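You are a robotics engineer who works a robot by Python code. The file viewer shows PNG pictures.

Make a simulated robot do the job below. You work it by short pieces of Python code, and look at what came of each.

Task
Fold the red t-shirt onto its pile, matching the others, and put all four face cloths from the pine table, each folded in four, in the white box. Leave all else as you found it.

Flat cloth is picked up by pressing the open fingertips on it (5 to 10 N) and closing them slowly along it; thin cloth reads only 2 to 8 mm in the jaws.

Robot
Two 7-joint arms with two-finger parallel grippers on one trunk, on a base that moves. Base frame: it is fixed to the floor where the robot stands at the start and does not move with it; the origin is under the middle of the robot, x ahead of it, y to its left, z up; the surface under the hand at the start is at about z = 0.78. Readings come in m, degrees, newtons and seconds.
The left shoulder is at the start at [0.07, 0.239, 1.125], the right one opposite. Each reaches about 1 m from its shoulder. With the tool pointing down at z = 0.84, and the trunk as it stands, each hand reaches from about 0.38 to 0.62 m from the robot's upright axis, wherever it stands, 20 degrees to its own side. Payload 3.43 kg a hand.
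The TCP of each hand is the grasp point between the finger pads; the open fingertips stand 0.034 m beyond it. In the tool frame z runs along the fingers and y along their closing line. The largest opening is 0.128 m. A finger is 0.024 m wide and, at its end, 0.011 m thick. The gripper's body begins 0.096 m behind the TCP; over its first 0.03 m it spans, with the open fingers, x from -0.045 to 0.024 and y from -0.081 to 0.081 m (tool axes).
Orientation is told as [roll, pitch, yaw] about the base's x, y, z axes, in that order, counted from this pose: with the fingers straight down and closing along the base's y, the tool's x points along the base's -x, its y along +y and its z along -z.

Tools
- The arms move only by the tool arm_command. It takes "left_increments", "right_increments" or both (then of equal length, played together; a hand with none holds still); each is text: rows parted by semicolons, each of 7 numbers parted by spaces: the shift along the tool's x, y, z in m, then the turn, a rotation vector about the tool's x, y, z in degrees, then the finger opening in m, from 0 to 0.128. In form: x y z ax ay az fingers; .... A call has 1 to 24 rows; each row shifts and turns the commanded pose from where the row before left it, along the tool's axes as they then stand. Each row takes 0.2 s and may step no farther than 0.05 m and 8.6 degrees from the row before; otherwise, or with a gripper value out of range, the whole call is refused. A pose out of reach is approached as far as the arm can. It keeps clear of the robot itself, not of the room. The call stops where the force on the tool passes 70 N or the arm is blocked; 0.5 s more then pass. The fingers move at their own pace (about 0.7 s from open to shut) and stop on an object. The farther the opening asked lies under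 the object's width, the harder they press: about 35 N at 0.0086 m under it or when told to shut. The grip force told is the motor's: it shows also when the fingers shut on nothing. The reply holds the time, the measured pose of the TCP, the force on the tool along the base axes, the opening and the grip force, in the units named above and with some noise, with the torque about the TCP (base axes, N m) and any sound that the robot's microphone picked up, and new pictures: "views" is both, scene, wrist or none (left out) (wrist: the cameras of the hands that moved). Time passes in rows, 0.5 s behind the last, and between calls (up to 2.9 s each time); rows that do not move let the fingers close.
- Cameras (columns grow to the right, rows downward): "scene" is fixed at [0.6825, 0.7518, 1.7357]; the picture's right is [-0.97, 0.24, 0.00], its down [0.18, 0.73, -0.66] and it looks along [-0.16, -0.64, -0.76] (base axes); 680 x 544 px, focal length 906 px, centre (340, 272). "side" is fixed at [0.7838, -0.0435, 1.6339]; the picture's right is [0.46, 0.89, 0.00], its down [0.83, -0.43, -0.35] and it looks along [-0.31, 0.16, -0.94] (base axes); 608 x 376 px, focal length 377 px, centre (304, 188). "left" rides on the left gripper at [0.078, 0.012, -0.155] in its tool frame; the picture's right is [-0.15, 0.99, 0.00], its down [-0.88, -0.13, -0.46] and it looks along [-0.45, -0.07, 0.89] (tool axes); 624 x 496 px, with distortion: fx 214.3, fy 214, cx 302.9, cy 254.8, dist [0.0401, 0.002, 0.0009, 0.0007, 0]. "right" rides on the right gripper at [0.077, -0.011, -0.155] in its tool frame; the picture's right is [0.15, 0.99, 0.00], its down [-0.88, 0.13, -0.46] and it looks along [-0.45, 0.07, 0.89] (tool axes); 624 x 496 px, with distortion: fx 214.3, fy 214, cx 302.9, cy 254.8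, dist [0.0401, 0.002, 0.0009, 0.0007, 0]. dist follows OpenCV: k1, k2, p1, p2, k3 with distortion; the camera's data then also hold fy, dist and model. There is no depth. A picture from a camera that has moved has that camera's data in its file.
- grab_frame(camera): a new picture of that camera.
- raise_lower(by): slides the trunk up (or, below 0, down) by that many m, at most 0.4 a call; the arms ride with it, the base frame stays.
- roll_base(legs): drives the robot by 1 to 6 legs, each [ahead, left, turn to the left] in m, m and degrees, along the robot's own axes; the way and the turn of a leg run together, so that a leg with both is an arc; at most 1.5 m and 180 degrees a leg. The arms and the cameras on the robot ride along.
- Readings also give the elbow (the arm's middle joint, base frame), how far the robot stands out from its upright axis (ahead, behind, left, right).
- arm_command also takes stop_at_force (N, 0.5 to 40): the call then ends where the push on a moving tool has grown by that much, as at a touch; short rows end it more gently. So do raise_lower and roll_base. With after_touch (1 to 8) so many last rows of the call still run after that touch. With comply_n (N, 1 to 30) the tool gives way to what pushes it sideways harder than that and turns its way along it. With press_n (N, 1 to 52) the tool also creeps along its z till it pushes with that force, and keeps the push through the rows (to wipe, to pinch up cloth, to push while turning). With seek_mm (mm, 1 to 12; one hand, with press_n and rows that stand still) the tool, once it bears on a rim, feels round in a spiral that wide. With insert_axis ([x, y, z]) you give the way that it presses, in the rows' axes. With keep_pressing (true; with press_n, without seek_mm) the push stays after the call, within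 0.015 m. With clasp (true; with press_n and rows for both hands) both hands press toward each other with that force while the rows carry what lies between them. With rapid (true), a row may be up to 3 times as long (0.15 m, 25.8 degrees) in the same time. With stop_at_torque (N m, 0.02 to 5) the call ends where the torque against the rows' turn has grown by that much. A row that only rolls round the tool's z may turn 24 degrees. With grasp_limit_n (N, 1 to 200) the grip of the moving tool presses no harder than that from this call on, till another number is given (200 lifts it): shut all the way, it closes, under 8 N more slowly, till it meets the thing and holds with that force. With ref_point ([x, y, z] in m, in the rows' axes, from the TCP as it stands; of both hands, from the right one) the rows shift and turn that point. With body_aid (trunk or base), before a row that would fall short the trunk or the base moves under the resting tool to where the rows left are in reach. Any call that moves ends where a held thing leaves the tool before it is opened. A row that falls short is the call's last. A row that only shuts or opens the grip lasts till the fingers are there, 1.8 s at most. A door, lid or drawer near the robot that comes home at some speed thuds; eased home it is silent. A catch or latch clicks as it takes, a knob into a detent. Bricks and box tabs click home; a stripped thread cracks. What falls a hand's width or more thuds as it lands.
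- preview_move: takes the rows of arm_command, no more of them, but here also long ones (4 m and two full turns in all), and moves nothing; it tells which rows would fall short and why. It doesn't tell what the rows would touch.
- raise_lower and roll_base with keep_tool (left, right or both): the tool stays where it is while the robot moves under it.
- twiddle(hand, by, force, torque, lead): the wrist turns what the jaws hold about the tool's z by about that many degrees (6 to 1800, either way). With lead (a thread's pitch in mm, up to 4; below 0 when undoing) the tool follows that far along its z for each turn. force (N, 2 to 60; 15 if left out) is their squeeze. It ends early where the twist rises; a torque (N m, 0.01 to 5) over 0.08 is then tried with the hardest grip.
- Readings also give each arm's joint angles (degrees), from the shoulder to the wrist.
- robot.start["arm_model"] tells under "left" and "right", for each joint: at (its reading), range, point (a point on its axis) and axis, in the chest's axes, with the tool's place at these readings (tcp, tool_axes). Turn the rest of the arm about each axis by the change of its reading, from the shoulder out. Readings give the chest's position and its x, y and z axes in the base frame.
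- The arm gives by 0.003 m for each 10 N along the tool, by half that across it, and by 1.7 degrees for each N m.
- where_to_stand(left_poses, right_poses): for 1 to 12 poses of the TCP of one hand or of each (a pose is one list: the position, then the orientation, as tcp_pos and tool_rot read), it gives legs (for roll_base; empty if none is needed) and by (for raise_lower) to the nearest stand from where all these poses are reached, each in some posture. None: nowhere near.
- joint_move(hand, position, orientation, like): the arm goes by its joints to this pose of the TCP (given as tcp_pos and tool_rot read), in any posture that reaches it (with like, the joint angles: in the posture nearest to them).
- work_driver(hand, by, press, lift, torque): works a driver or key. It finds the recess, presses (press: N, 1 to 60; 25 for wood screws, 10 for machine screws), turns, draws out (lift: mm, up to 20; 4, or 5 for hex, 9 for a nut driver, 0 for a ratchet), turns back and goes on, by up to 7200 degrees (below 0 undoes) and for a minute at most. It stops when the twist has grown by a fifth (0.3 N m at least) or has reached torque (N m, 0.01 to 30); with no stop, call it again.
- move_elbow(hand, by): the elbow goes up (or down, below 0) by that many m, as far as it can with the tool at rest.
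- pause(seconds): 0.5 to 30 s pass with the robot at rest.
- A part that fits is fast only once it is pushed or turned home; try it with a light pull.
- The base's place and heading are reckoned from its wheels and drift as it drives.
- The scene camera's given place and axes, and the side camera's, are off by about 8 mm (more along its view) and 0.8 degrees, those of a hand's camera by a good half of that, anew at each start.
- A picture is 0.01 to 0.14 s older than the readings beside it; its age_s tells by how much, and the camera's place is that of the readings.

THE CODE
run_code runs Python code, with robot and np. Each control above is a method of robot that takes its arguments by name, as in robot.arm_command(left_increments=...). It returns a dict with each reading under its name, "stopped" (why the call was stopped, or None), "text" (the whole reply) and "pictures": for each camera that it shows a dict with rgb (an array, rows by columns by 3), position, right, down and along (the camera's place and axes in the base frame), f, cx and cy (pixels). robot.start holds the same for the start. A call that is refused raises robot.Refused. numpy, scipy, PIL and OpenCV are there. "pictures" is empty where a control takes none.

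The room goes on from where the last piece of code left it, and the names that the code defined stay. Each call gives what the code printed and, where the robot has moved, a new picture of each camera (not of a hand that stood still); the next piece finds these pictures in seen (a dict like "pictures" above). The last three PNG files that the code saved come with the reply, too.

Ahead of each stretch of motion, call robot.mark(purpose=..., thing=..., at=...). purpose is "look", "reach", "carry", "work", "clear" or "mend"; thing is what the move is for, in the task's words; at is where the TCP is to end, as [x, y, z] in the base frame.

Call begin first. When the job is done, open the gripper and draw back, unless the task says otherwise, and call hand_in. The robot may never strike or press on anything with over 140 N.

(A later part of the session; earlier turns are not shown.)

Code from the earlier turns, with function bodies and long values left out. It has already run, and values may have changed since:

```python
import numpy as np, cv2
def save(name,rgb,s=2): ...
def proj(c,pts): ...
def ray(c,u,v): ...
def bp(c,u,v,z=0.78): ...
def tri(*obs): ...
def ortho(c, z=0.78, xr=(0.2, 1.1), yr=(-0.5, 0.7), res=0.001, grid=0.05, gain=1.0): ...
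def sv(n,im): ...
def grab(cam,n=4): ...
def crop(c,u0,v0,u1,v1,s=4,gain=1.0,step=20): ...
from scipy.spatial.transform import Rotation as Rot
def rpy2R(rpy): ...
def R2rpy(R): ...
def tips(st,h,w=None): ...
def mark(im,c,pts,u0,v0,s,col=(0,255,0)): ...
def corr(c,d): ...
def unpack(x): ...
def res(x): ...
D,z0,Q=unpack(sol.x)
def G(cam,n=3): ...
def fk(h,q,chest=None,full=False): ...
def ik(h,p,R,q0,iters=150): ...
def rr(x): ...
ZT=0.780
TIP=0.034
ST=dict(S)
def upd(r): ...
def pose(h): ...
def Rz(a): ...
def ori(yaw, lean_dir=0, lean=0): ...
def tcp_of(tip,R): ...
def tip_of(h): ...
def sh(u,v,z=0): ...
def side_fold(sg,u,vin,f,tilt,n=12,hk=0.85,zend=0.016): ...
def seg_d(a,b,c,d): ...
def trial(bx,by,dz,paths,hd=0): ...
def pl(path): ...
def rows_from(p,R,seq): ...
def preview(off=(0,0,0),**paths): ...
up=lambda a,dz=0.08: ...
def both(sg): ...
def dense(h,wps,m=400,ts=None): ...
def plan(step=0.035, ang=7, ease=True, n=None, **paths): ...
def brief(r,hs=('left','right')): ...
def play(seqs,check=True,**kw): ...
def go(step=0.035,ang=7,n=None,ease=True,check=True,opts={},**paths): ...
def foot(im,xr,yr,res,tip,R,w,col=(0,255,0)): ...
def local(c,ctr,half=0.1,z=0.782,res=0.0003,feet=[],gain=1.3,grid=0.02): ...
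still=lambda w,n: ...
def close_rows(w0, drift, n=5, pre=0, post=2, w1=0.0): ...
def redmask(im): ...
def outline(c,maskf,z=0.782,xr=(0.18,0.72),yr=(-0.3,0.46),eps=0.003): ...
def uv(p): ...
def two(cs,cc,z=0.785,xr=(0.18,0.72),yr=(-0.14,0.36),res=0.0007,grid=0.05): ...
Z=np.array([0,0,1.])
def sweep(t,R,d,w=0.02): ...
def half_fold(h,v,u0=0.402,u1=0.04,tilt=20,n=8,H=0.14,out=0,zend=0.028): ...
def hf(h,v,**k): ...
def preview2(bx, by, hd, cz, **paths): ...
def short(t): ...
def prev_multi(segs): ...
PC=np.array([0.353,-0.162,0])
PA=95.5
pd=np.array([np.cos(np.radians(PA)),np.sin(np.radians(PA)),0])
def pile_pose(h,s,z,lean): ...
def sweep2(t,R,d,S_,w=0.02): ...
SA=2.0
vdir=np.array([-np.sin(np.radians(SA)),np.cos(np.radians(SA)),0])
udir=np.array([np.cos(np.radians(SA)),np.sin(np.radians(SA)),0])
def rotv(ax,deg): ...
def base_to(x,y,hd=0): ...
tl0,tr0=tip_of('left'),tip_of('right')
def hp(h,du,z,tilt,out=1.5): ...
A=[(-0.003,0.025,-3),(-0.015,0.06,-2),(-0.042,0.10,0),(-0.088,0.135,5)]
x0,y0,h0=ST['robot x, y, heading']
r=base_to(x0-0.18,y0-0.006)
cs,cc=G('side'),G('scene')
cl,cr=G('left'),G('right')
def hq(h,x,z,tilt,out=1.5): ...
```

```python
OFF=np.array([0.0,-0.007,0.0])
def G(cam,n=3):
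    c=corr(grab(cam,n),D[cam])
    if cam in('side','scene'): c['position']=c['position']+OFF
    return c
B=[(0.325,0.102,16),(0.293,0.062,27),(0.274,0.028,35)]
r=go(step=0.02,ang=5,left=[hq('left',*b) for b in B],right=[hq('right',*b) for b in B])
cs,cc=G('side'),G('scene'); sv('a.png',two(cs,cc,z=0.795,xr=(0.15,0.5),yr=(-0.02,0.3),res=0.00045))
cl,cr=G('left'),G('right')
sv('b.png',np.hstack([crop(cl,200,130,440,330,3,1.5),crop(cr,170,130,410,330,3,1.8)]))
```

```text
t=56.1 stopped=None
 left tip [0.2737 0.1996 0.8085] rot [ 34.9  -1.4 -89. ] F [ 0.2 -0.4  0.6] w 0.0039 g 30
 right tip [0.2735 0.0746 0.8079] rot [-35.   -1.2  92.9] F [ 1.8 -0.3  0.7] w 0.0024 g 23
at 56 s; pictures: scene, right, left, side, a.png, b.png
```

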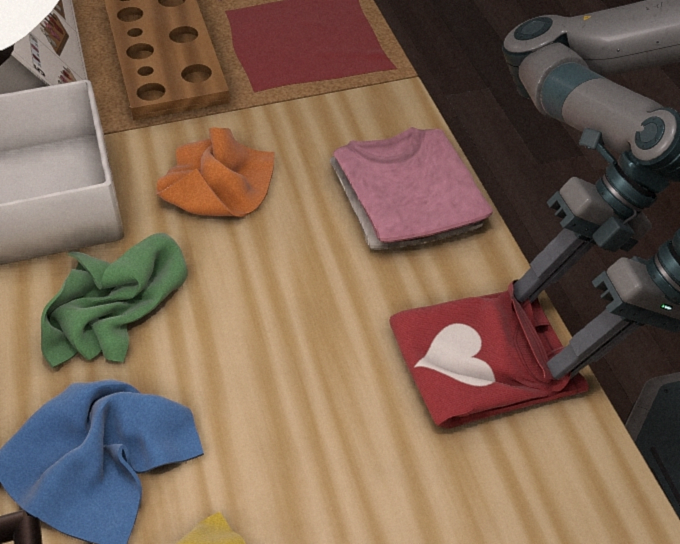

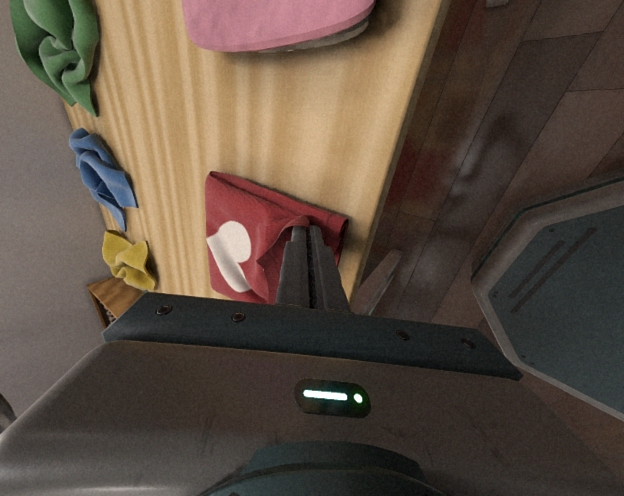

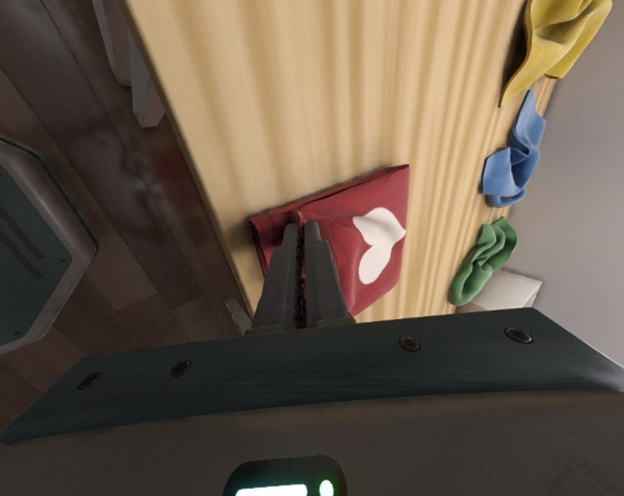

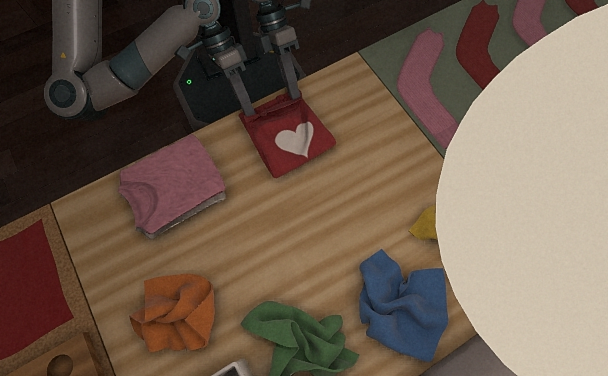

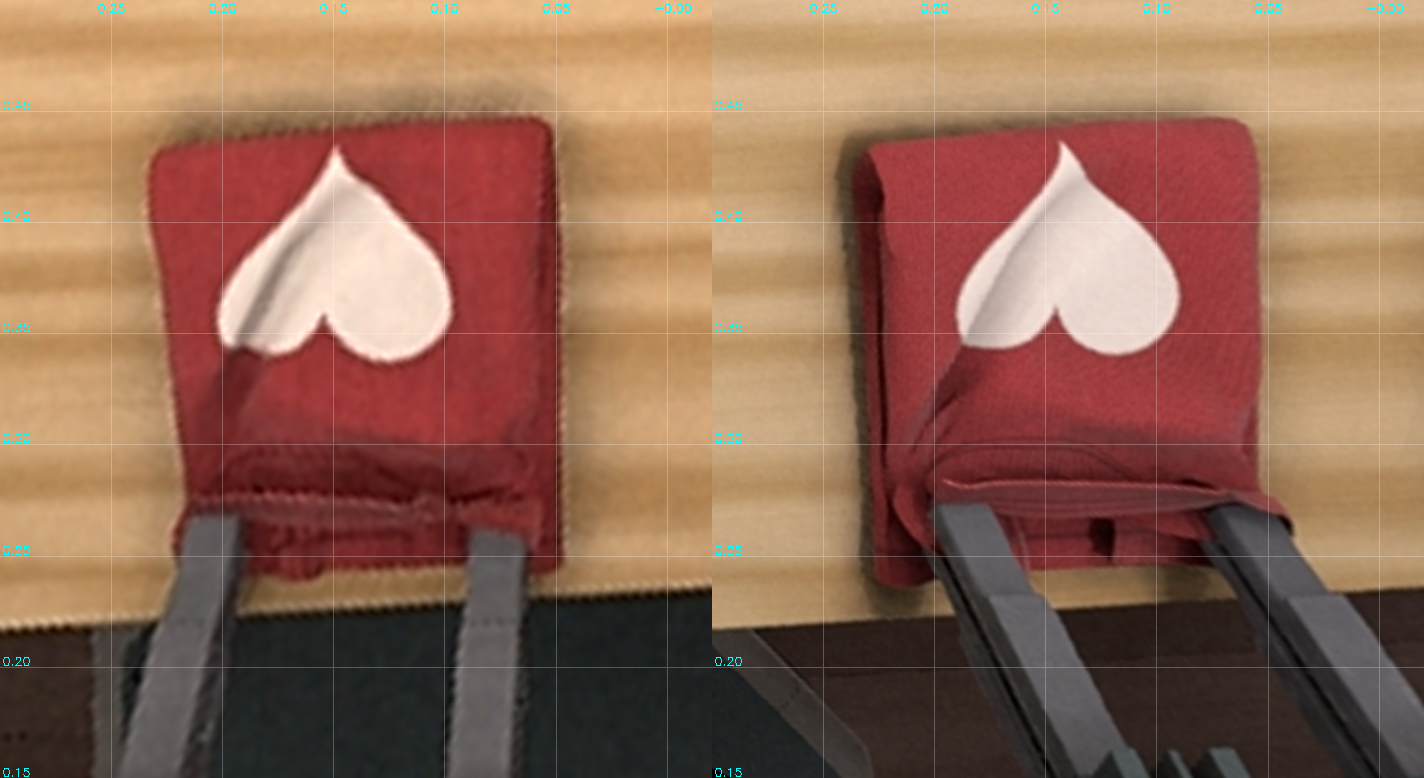

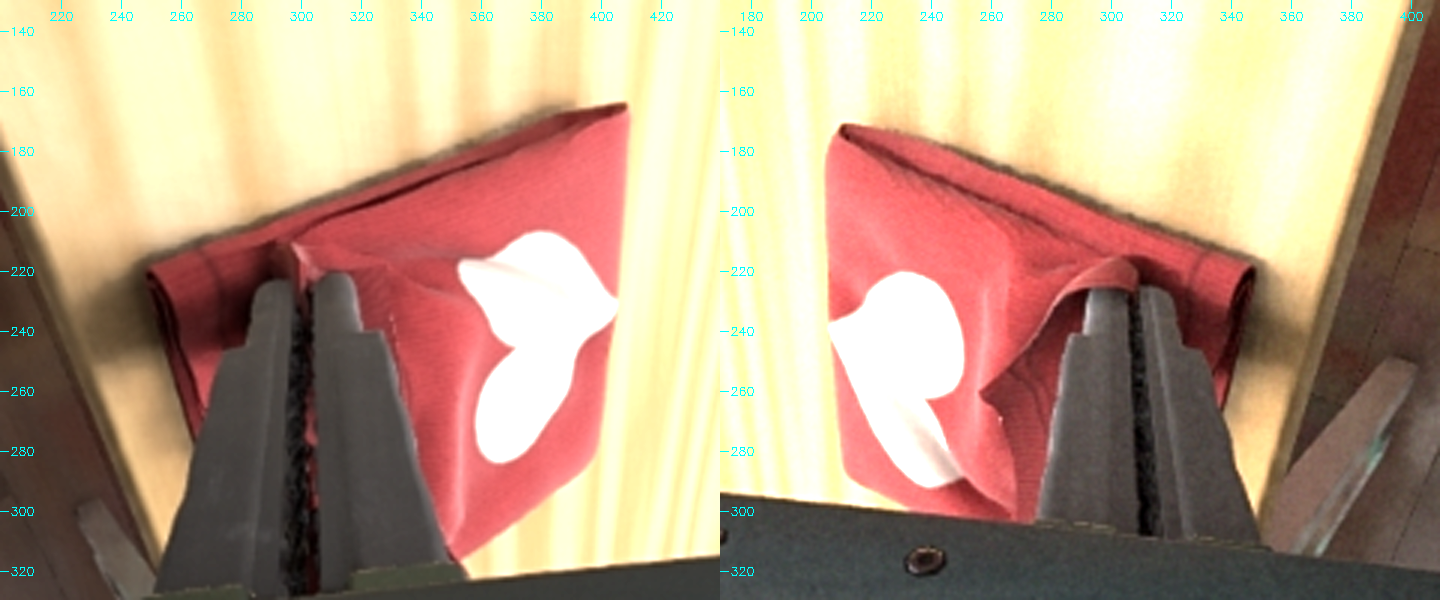

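```python
def hs(h,x,z,tilt,w): 
    t,R,_=hq(h,x,z,tilt); return (tcp_of(t,R),R,w)
E=[(0.274,0.028,35,0.018),(0.271,0.028,35,0.018),(0.262,0.028,35,0.018),(0.250,0.028,35,0.018),(0.238,0.029,34,0.018),(0.227,0.033,30,0.018),(0.220,0.043,25,0.018),(0.220,0.058,19,0.018),(0.228,0.072,14,0.022)]
robot.mark(purpose='clear',thing='collar of the red t-shirt',at=[0.22,0.137,0.885])
r=play({h:[hs(h,*e) for e in E] for h in('left','right')})
cs,cc=G('side'),G('scene'); sv('a.png',two(cs,cc,z=0.795,xr=(0.15,0.5),yr=(-0.02,0.3),res=0.00045))
cl,cr=G('left'),G('right')
sv('b.png',np.hstack([crop(cl,230,130,470,330,3,1.3),crop(cr,140,130,380,330,3,1.5)]))
```

```text
PREVIEW: right hand would fall short: row 6, 7, 8 (row 6: joint 4, 6, 7 at its end (1 is at the shoulder); short by 0.004 m and 1.0 degrees; another posture of the arm reaches the last pose; with body_aid the robot looks for a place from which the rows are in reach)
Traceback (most recent call last):
  File "code33", line 6, in <module>
    r=play({h:[hs(h,*e) for e in E] for h in('left','right')})
  File "code10", line 39, in play
    if 'every row is in reach' not in t: print('PREVIEW:',t); raise RuntimeError('out of reach')
                                                              ^^^^^^^^^^^^^^^^^^^^^^^^^^^^^^^^^^
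RuntimeError: out of reach
at 56 s; pictures: scene, side
```

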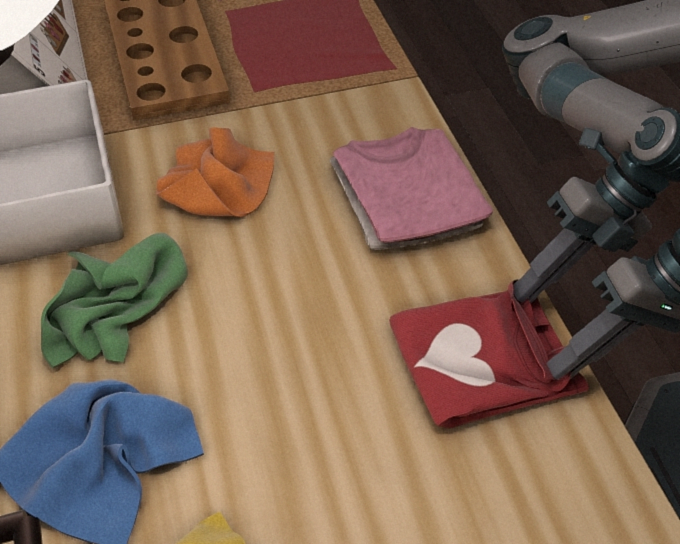

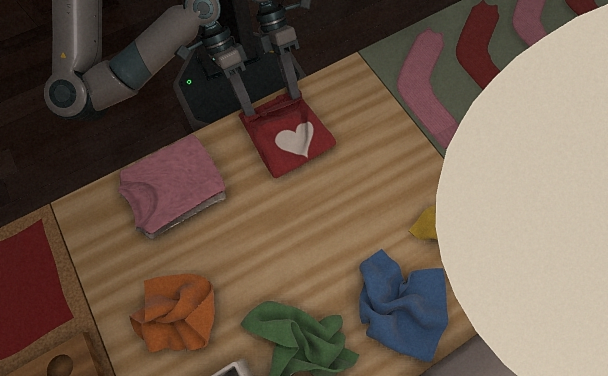

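```python
E=[(0.274,0.028,35,0.018),(0.271,0.028,35,0.018),(0.262,0.028,34,0.018),(0.250,0.028,32,0.018),(0.238,0.029,28,0.018),(0.226,0.032,23,0.018),(0.217,0.041,17,0.018),(0.216,0.057,11,0.018),(0.222,0.072,7,0.022)]
r=play({h:[hs(h,*e) for e in E] for h in('left','right')})
cs,cc=G('side'),G('scene'); sv('a.png',two(cs,cc,z=0.795,xr=(0.15,0.5),yr=(-0.02,0.3),res=0.00045))
cl,cr=G('left'),G('right')
sv('b.png',np.hstack([crop(cl,230,130,470,330,3,1.3),crop(cr,140,130,380,330,3,1.5)]))
```

```text
PREVIEW: right hand would fall short: row 7, 8 (row 7: joint 6, 7 at its end (1 is at the shoulder); short by 0.013 m and 6.0 degrees; another posture of the arm reaches the last pose; with body_aid the robot looks for a place from which the rows are in reach)
Traceback (most recent call last):
  File "code34", line 3, in <module>
    r=play({h:[hs(h,*e) for e in E] for h in('left','right')})
  File "code10", line 39, in play
    if 'every row is in reach' not in t: print('PREVIEW:',t); raise RuntimeError('out of reach')
                                                              ^^^^^^^^^^^^^^^^^^^^^^^^^^^^^^^^^^
RuntimeError: out of reach
at 56 s; pictures: scene, side
```

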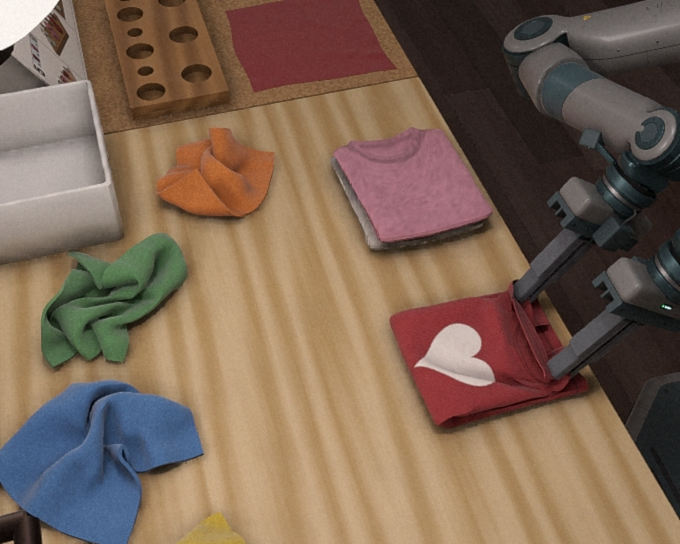

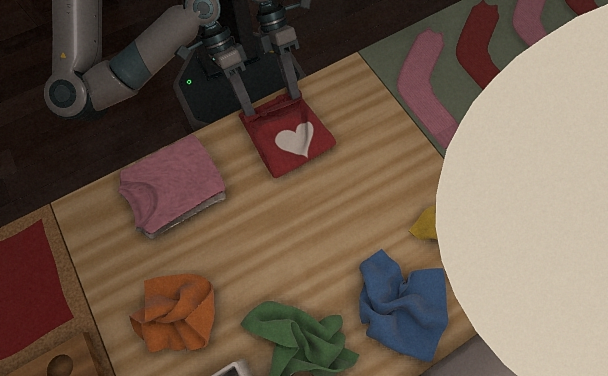

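```python
def hs2(h,x,z,tilt,w,dy):
    t,R,_=hq(h,x,z,tilt,out=1.5+dy*0.25)
    if h=='right': R=R@Rot.from_euler('z',-dy,degrees=True).as_matrix()
    return (tcp_of(t,R),R,w)
dys=[0,0,1,3,6,9,12,12,10]
sq={h:[hs2(h,*e,d) for e,d in zip(E,dys)] for h in('left','right')}
r=play(sq)
cs,cc=G('side'),G('scene'); sv('a.png',two(cs,cc,z=0.795,xr=(0.15,0.5),yr=(-0.02,0.3),res=0.00045))
cl,cr=G('left'),G('right')
sv('b.png',np.hstack([crop(cl,230,130,470,330,3,1.3),crop(cr,140,130,380,330,3,1.5)]))
```

```text
t=58.8 stopped=None
 left tip [0.2218 0.1983 0.8515] rot [  7.   -3.6 -88.5] F [ 0.2  0.3 -0.5] w 0.0219 g 0
 right tip [0.2223 0.0736 0.8523] rot [ -7.8  -2.5 102.2] F [ 0.5  0.3 -0.3] w 0.0224 g 0
at 59 s; pictures: scene, right, left, side, a.png, b.png
```

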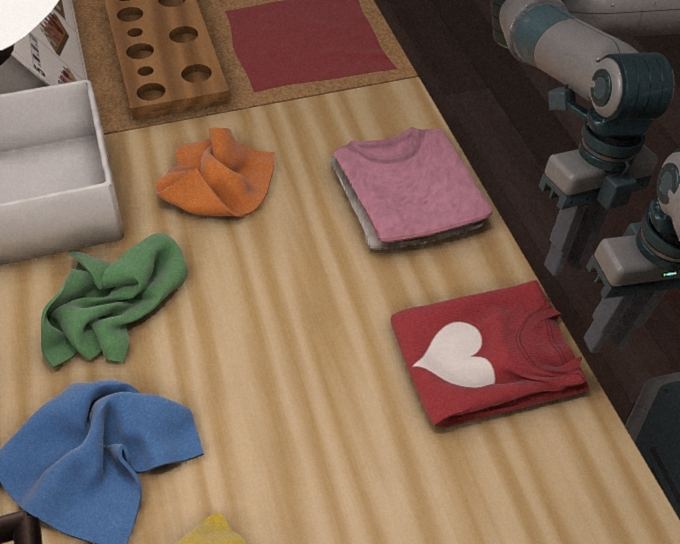

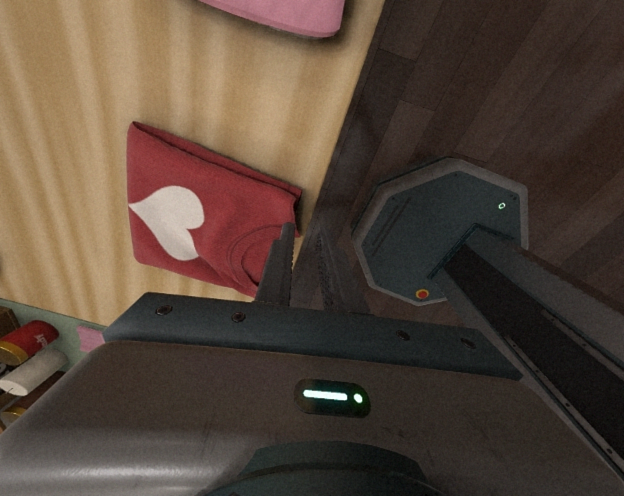

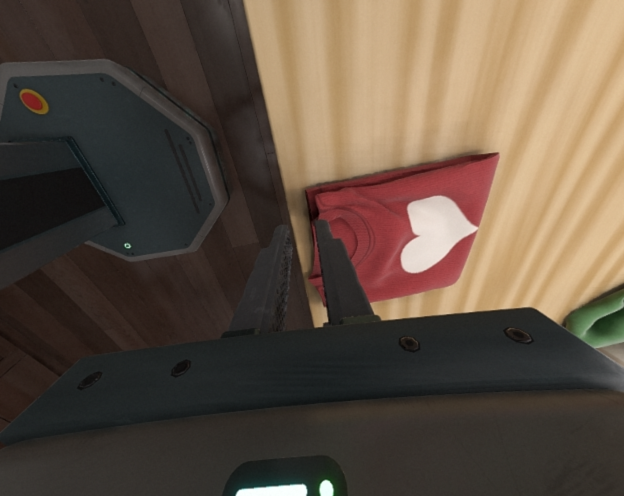

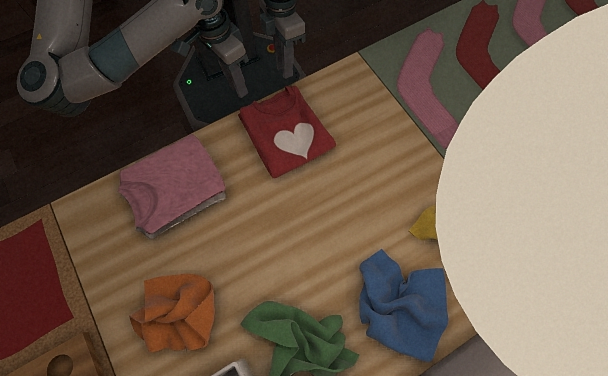

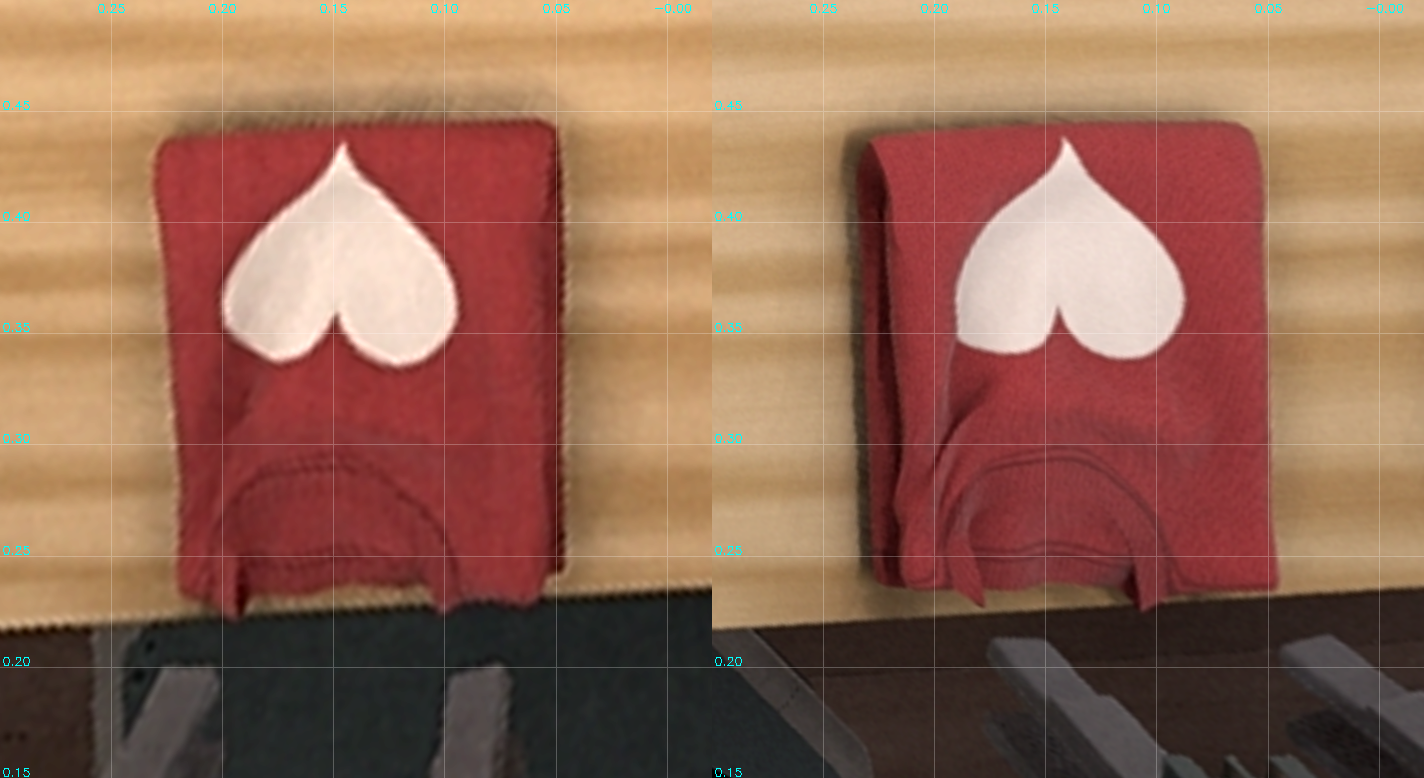

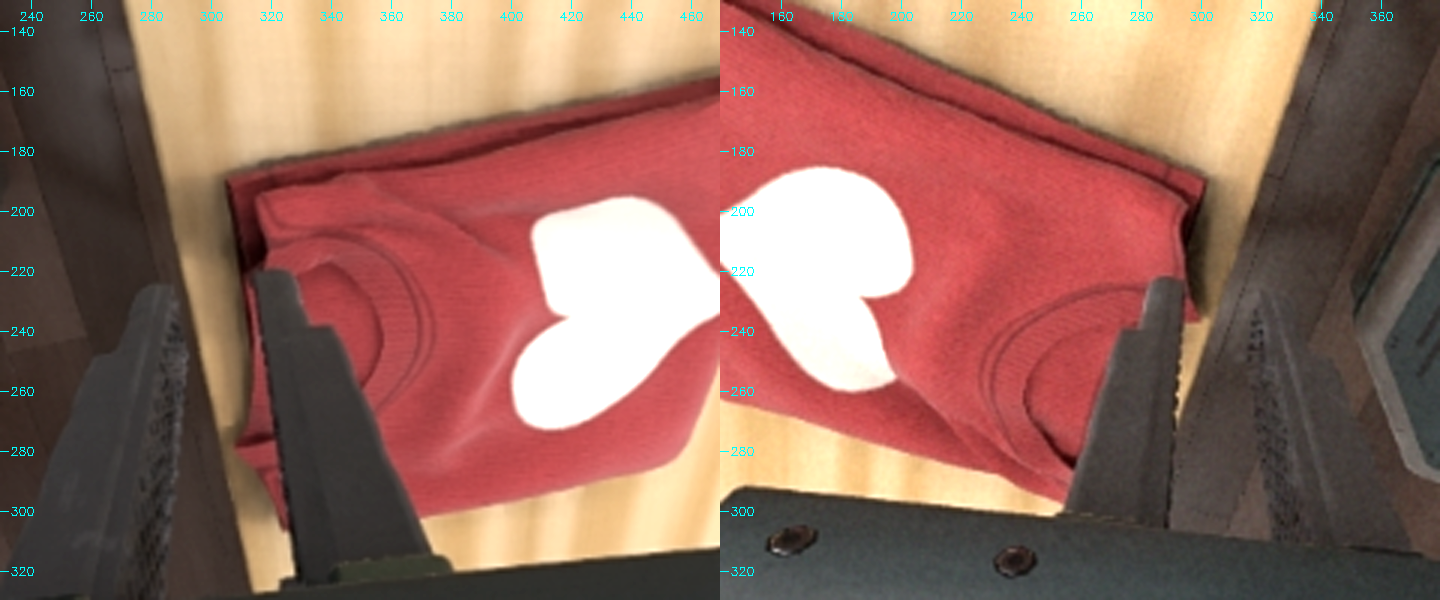

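```python
W2=0.041
def edge_pose(apex,outd,R,w,inset,h):
    # tip-midpoint so that the inner fingertip is `inset` inside the edge at height h
    yv=R[:,1]*np.sign(R[:,1]@outd)
    inner=np.array([apex[0],apex[1],ZT+h])-outd*inset
    return inner+yv*w/2
apx={'left':np.array([0.4385,0.200]),'right':np.array([0.446,0.076])}
Rp=lambda h,lean: rotv(vdir,lean)@ori(SA+(-90 if h=='left' else 90),SA+(90 if h=='left' else -90),1.5)
gp={h:edge_pose(apx[h],udir,Rp(h,9),W2,0.035,0.008) for h in apx}
robot.mark(purpose='reach',thing='folded edge of the red t-shirt',at=list(gp['left']+TIP*Z))
r=go(**{h:[(np.array([0.33,gp[h][1],ZT+0.085]),Rp(h,2),W2),(gp[h]+0.04*Z,Rp(h,9),W2)] for h in apx})
cl,cr=G('left'),G('right')
sv('b.png',np.hstack([local(cl,gp['left'],z=0.788,feet=[(gp['left'],Rp('left',9),W2)],gain=1.2),local(cr,gp['right'],z=0.788,feet=[(gp['right'],Rp('right',9),W2)],gain=1.4)]))
```

```text
t=61.2 stopped=None
 left tip [0.4238 0.2005 0.8251] rot [ -9.1  -1.6 -87.3] F [ 0.  -0.2  0.1] w 0.0419 g 0
 right tip [0.4303 0.0755 0.8247] rot [ 9.1 -1.6 91.9] F [ 0.1  0.6 -0.4] w 0.0394 g 0
at 61 s; pictures: scene, right, left, side, b.png
```

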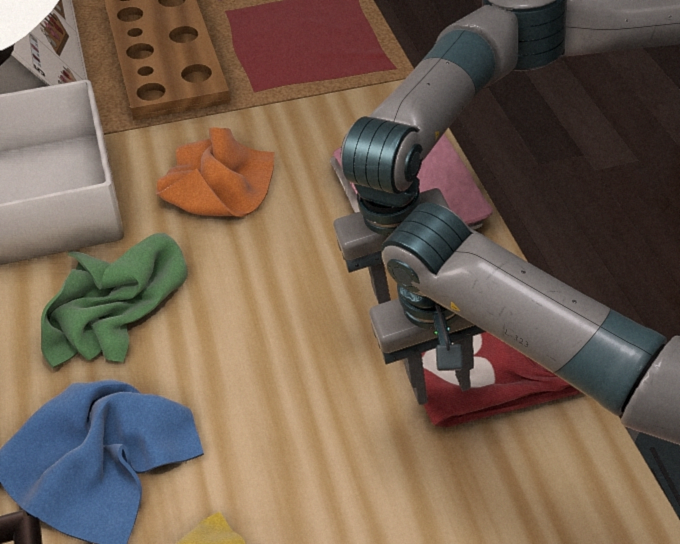

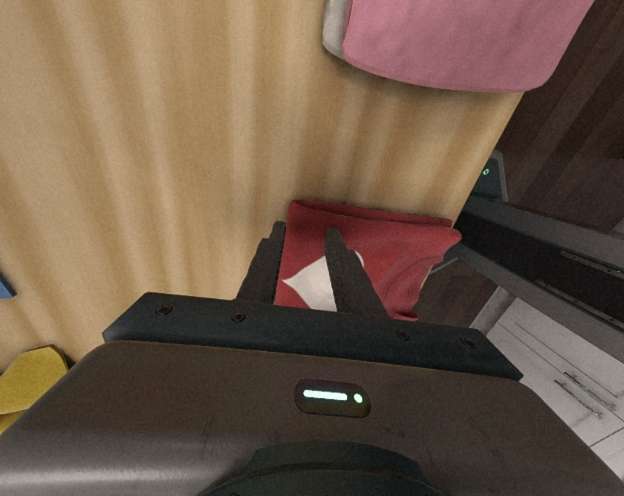

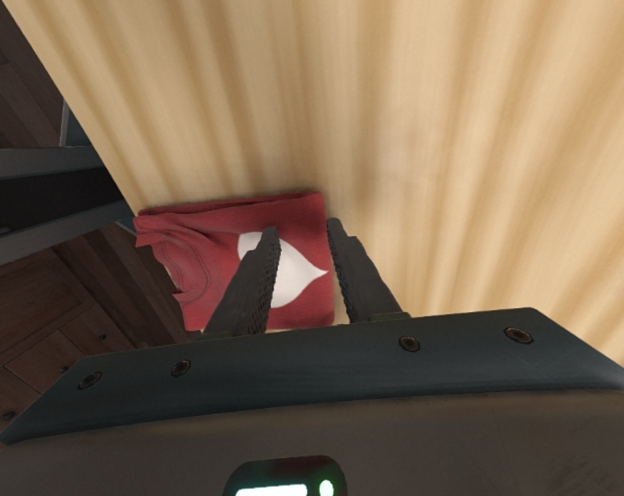

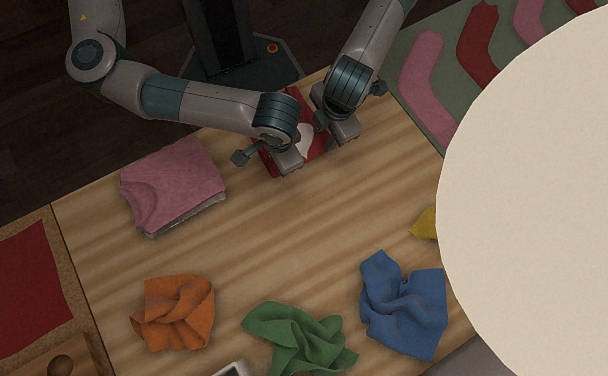

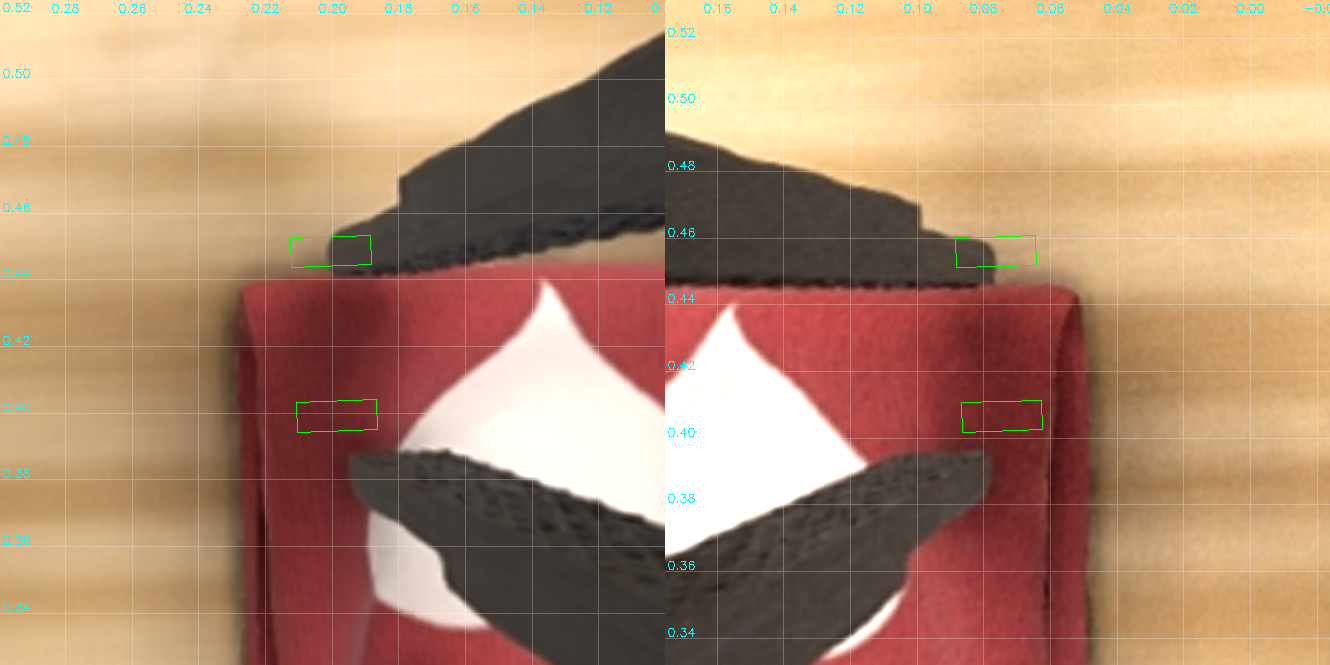

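```python
gp['left']=gp['left']+[0.002,0,0]; gp['right']=gp['right']+[0,0.001,0]
r=go(step=0.02,**{h:[(gp[h]+0.006*Z,Rp(h,9),W2)] for h in apx})
r=upd(robot.arm_command(left_increments=still(W2,6),right_increments=still(W2,6),press_n=8)); brief(r)
def roll_close(h,outd,ws,dleans,keep=0.85):
    p,R=pose(h); tip=p+TIP*R[:,2]; sg=np.sign(R[:,1]@outd); w0=ws[0]
    inner=tip-sg*R[:,1]*w0/2; ax=np.cross(Z,outd); seq=[]
    for w,dl in zip(ws[1:],dleans):
        R2=rotv(ax,dl)@R; we=max(w,ws[-3]*0.8)
        t2=inner+outd*(1-keep)*(w0-we)/2+sg*R2[:,1]*we/2
        seq.append((tcp_of(t2,R2),R2,w))
    return seq
ws=[W2,0.036,0.031,0.026,0.021,0.016,0.0,0.0]; dl=[1.5,3,4.5,6,7.5,8,8]
sq={h:roll_close(h,udir,ws,dl) for h in apx}
sq={h:s+[s[-1]]*2 for h,s in sq.items()}
r=play(sq,press_n=8)
cl,cr=G('left'),G('right')
sv('b.png',np.hstack([crop(cl,220,150,380,310,4,1.4),crop(cr,220,150,380,310,4,1.8)]))
cs,cc=G('side'),G('scene'); sv('a.png',crop(cc,360,260,600,450,4,1.3))
```

```text
t=62.8 stopped=None
 left tip [0.4263 0.1991 0.7912] rot [ -8.8  -1.6 -87.8] F [0.1 0.3 0.6] w 0.0410 g 0
 right tip [0.4315 0.0768 0.7905] rot [ 9.1 -1.6 91.8] F [0.2 0.7 0.3] w 0.0394 g 0
t=64.2 stopped=None
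 left tip [0.4249 0.1991 0.7854] rot [ -8.8  -1.6 -87.8] F [0.3 1.1 8.3] w 0.0407 g 0
 right tip [0.4311 0.077  0.7851] rot [ 8.9 -1.5 91.8] F [ 2.  -0.4  7.4] w 0.0393 g 0
t=66.2 stopped=None
 left tip [0.4136 0.1978 0.7878] rot [-16.9  -1.4 -87.6] F [ 1.  -1.2  8.9] w 0.0076 g 25
 right tip [0.4194 0.0773 0.787 ] rot [16.9 -1.7 91.7] F [1.7 0.8 8.7] w 0.0072 g 29
at 66 s; pictures: scene, right, left, side, b.png, a.png
```

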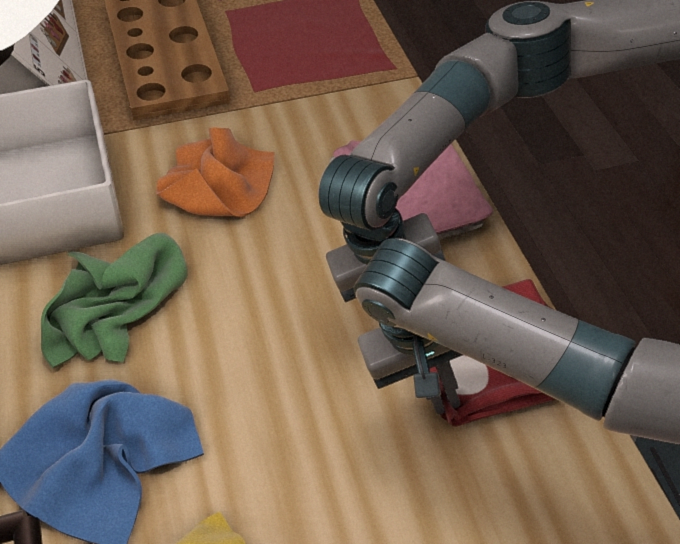

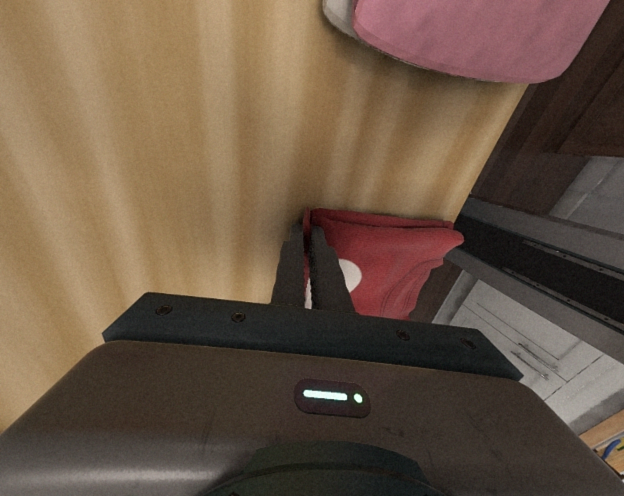

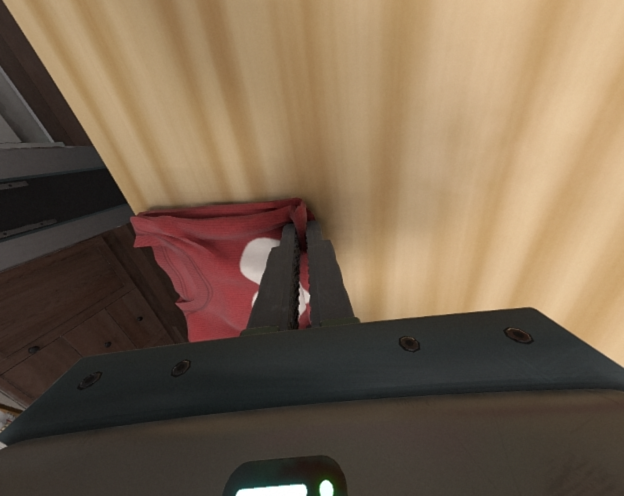

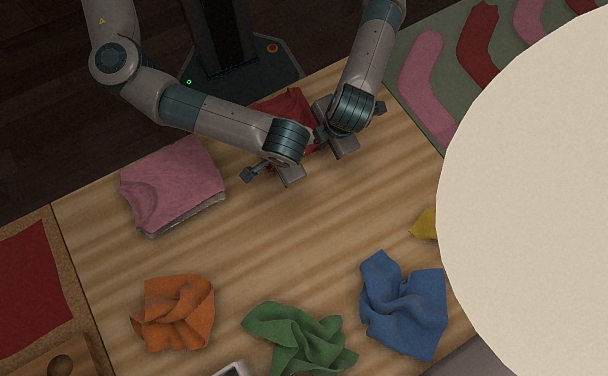

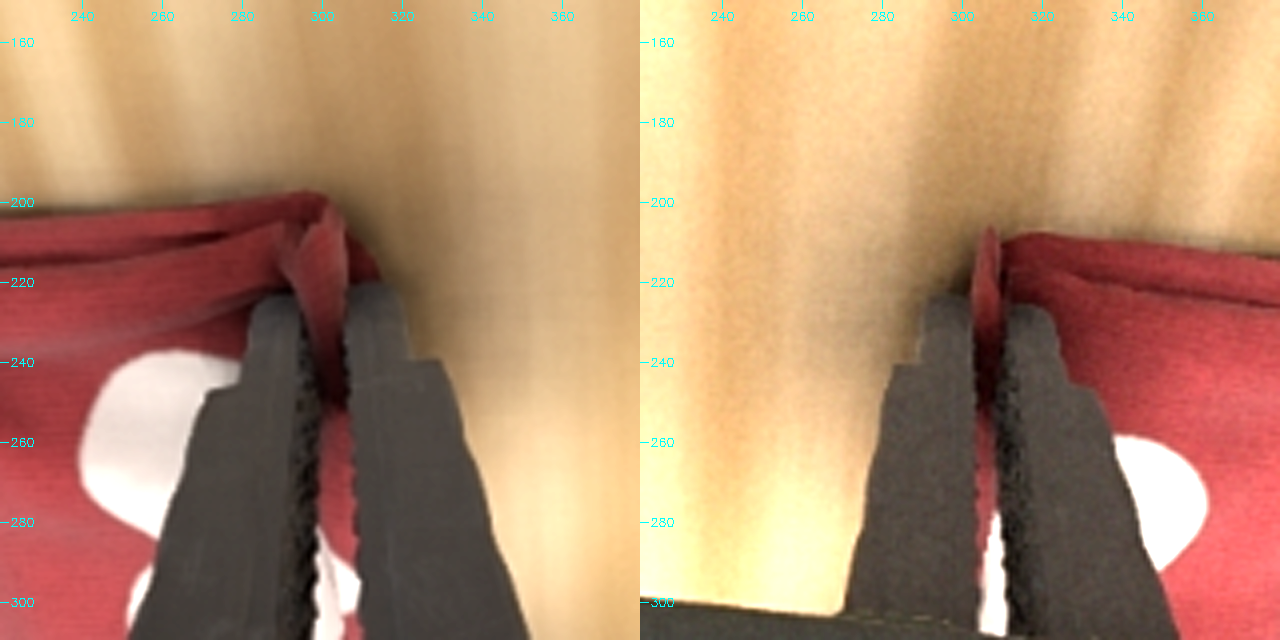

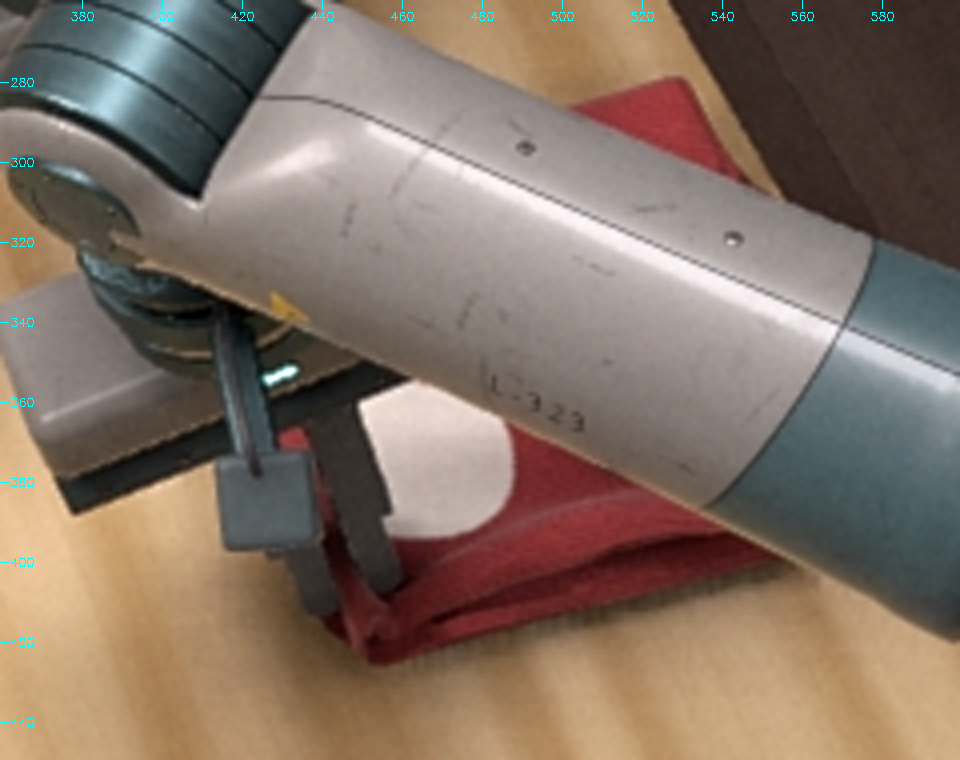

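```python
t0={h:tip_of(h) for h in apx}
def lp(h,du,z,lean):
    p=t0[h]+udir*du; p[2]=ZT+z; return (p,Rp(h,lean),0.0)
robot.mark(purpose='carry',thing='folded red t-shirt to its pile',at=[0.345,-0.075,0.87])
A=[(-0.002,0.04,16),(-0.012,0.11,10),(-0.035,0.19,4),(-0.05,0.265,0)]
r=go(step=0.028,ang=5,**{h:[lp(h,*a) for a in A] for h in apx})
cs,cc=G('side'),G('scene'); sv('a.png',np.hstack([crop(cc,380,150,640,450,3,1.3),crop(cs,200,20,395,245,4,1.6)]))
```

```text
t=69.2 stopped=None
 left tip [0.3621 0.1966 1.0411] rot [  0.   -1.5 -88. ] F [-0.3 -0.1 -0.7] w 0.0072 g 24
 right tip [0.3692 0.0762 1.0419] rot [ 0.3 -1.4 91.9] F [-0.2  0.1 -0.3] w 0.0067 g 28
at 70 s; pictures: scene, right, left, side, a.png
```

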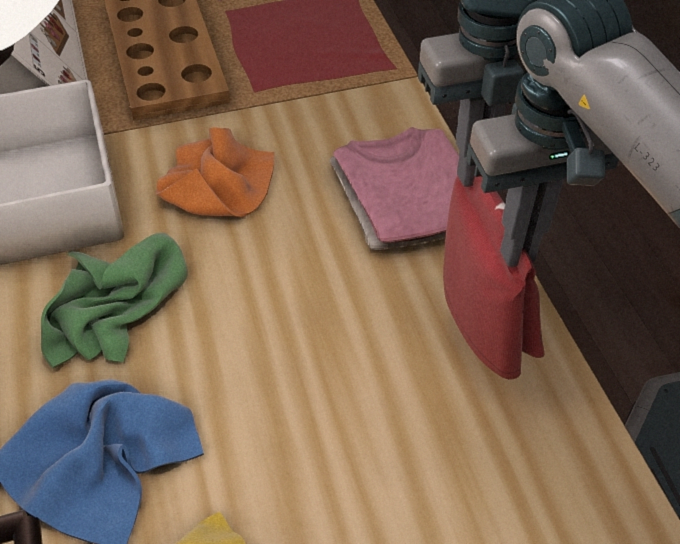

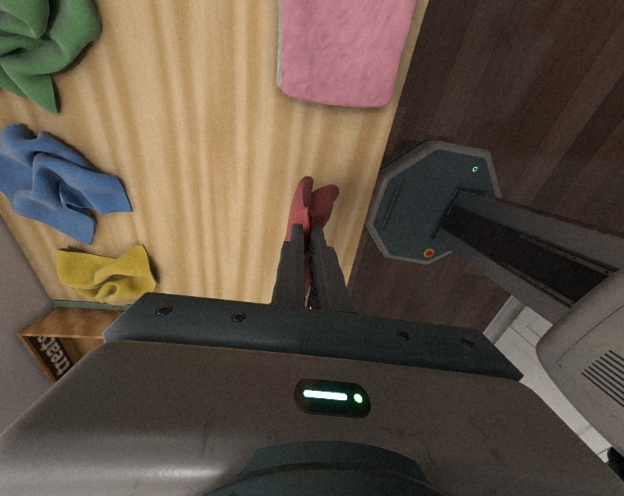

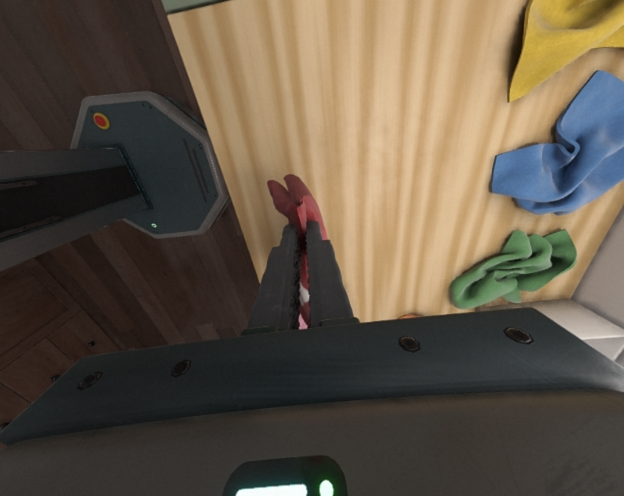

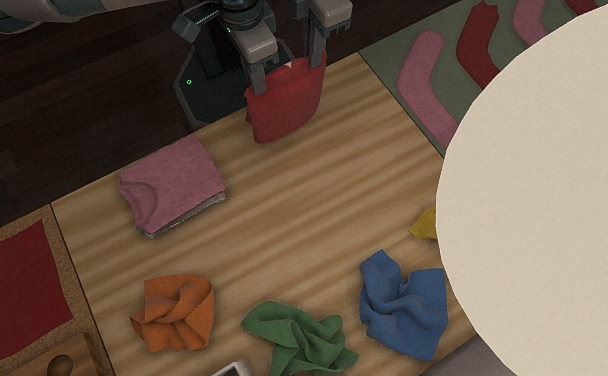

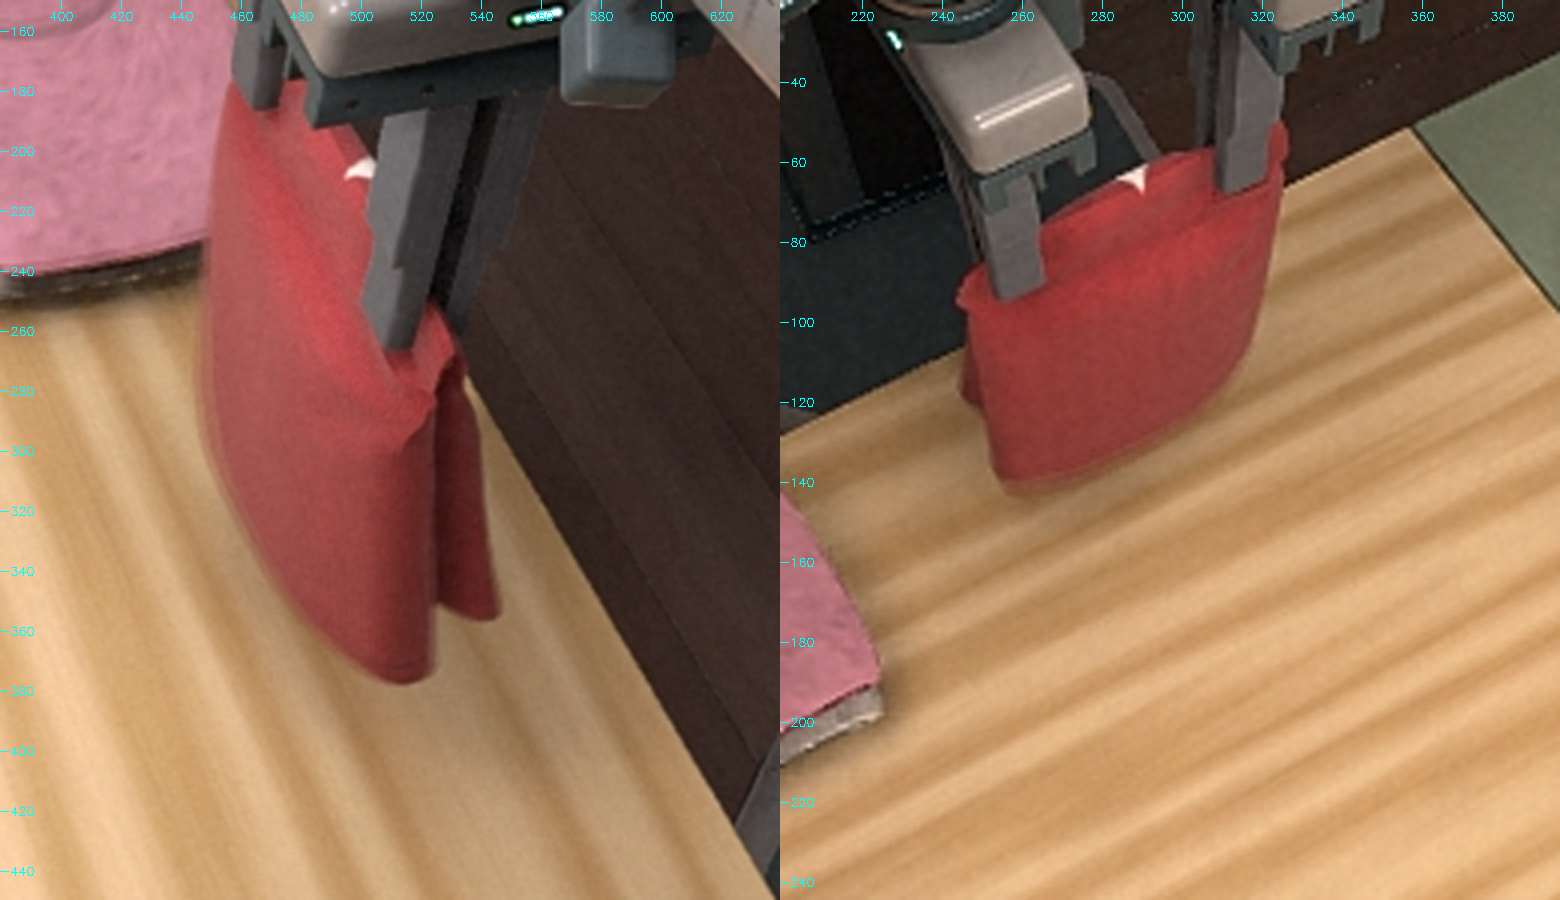

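```python
cl,cr=G('left'),G('right')
print('hem L',tri((cc,517,377),(cl,291,175))); print('shoulder L',tri((cc,544,355),(cl,271,180))); print('hem R',tri((cs,255,141),(cr,308,177))); print('shoulder R',tri((cs,245,119),(cr,337,185)))
ctr=(tip_of('left')+tip_of('right'))/2; dv=tip_of('left')-tip_of('right'); HS=np.linalg.norm(dv)/2; a0=np.degrees(np.arctan2(dv[1],dv[0]))-90; print(ctr,HS,a0)
def pk(h,c,ang,lean=0):
    sg=1 if h=='left' else -1; d=np.array([np.cos(np.radians(ang)),np.sin(np.radians(ang)),0]); n=np.array([-d[1],d[0],0])
    return (np.asarray(c)+sg*HS*n, rotv(n,lean)@ori(ang-sg*90,ang+sg*90,1.5),0.0)
PCr=PC+OFF
def lay(h): return [pk(h,PCr+pd*s+Z*(0.82+z),PA,l) for s,z,l in[(-0.10,0.215,0),(-0.07,0.17,8),(0.0,0.10,20),(0.085,0.02,35),(0.135,0.035,35)]]
x0,y0,h0=ST['robot x, y, heading']
for bx,by in[(-0.15,-0.08),(-0.15,-0.14),(-0.2,-0.1),(-0.2,-0.05),(-0.1,-0.14),(-0.1,-0.2)]:
    c1=ctr+[bx-x0,by-y0,0]; c2=PCr+pd*-0.10+Z*1.04
    print(bx,by,prev_multi([((bx,by,0,ST['chest position'][2]),{h:[pk(h,c1+(c2-c1)*t,a0+(PA-a0)*t) for t in(0.25,0.5,0.75)]+lay(h) for h in apx})]))
```

```text
hem L (array([0.3435, 0.2216, 0.8553]), [0.00435690205669669, 0.004356902056696761])
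shoulder L (array([0.3165, 0.2227, 0.8905]), [0.0037191170098230635, 0.003719117009822996])
hem R (array([0.3657, 0.0485, 0.8541]), [0.0011344321323264216, 0.001134432132326466])
shoulder R (array([0.3205, 0.048 , 0.8846]), [0.0008545328745869461, 0.0008545328745869244])
[0.3657 0.1364 1.0415] 0.0602979450331371 3.357890720030994
-0.15 -0.08 OK
-0.15 -0.14 OK
-0.2 -0.1 OK
-0.2 -0.05 OK
-0.1 -0.14 l:row 7, 8 (row 7: joint 4 at its end 0.032
-0.1 -0.2 l:row 7, 8 (row 7: joint 4 at its end 0.074 | r:row 8 (row 8: joint 2, 6 at its end 0.036
at 71 s; pictures: scene, side
```

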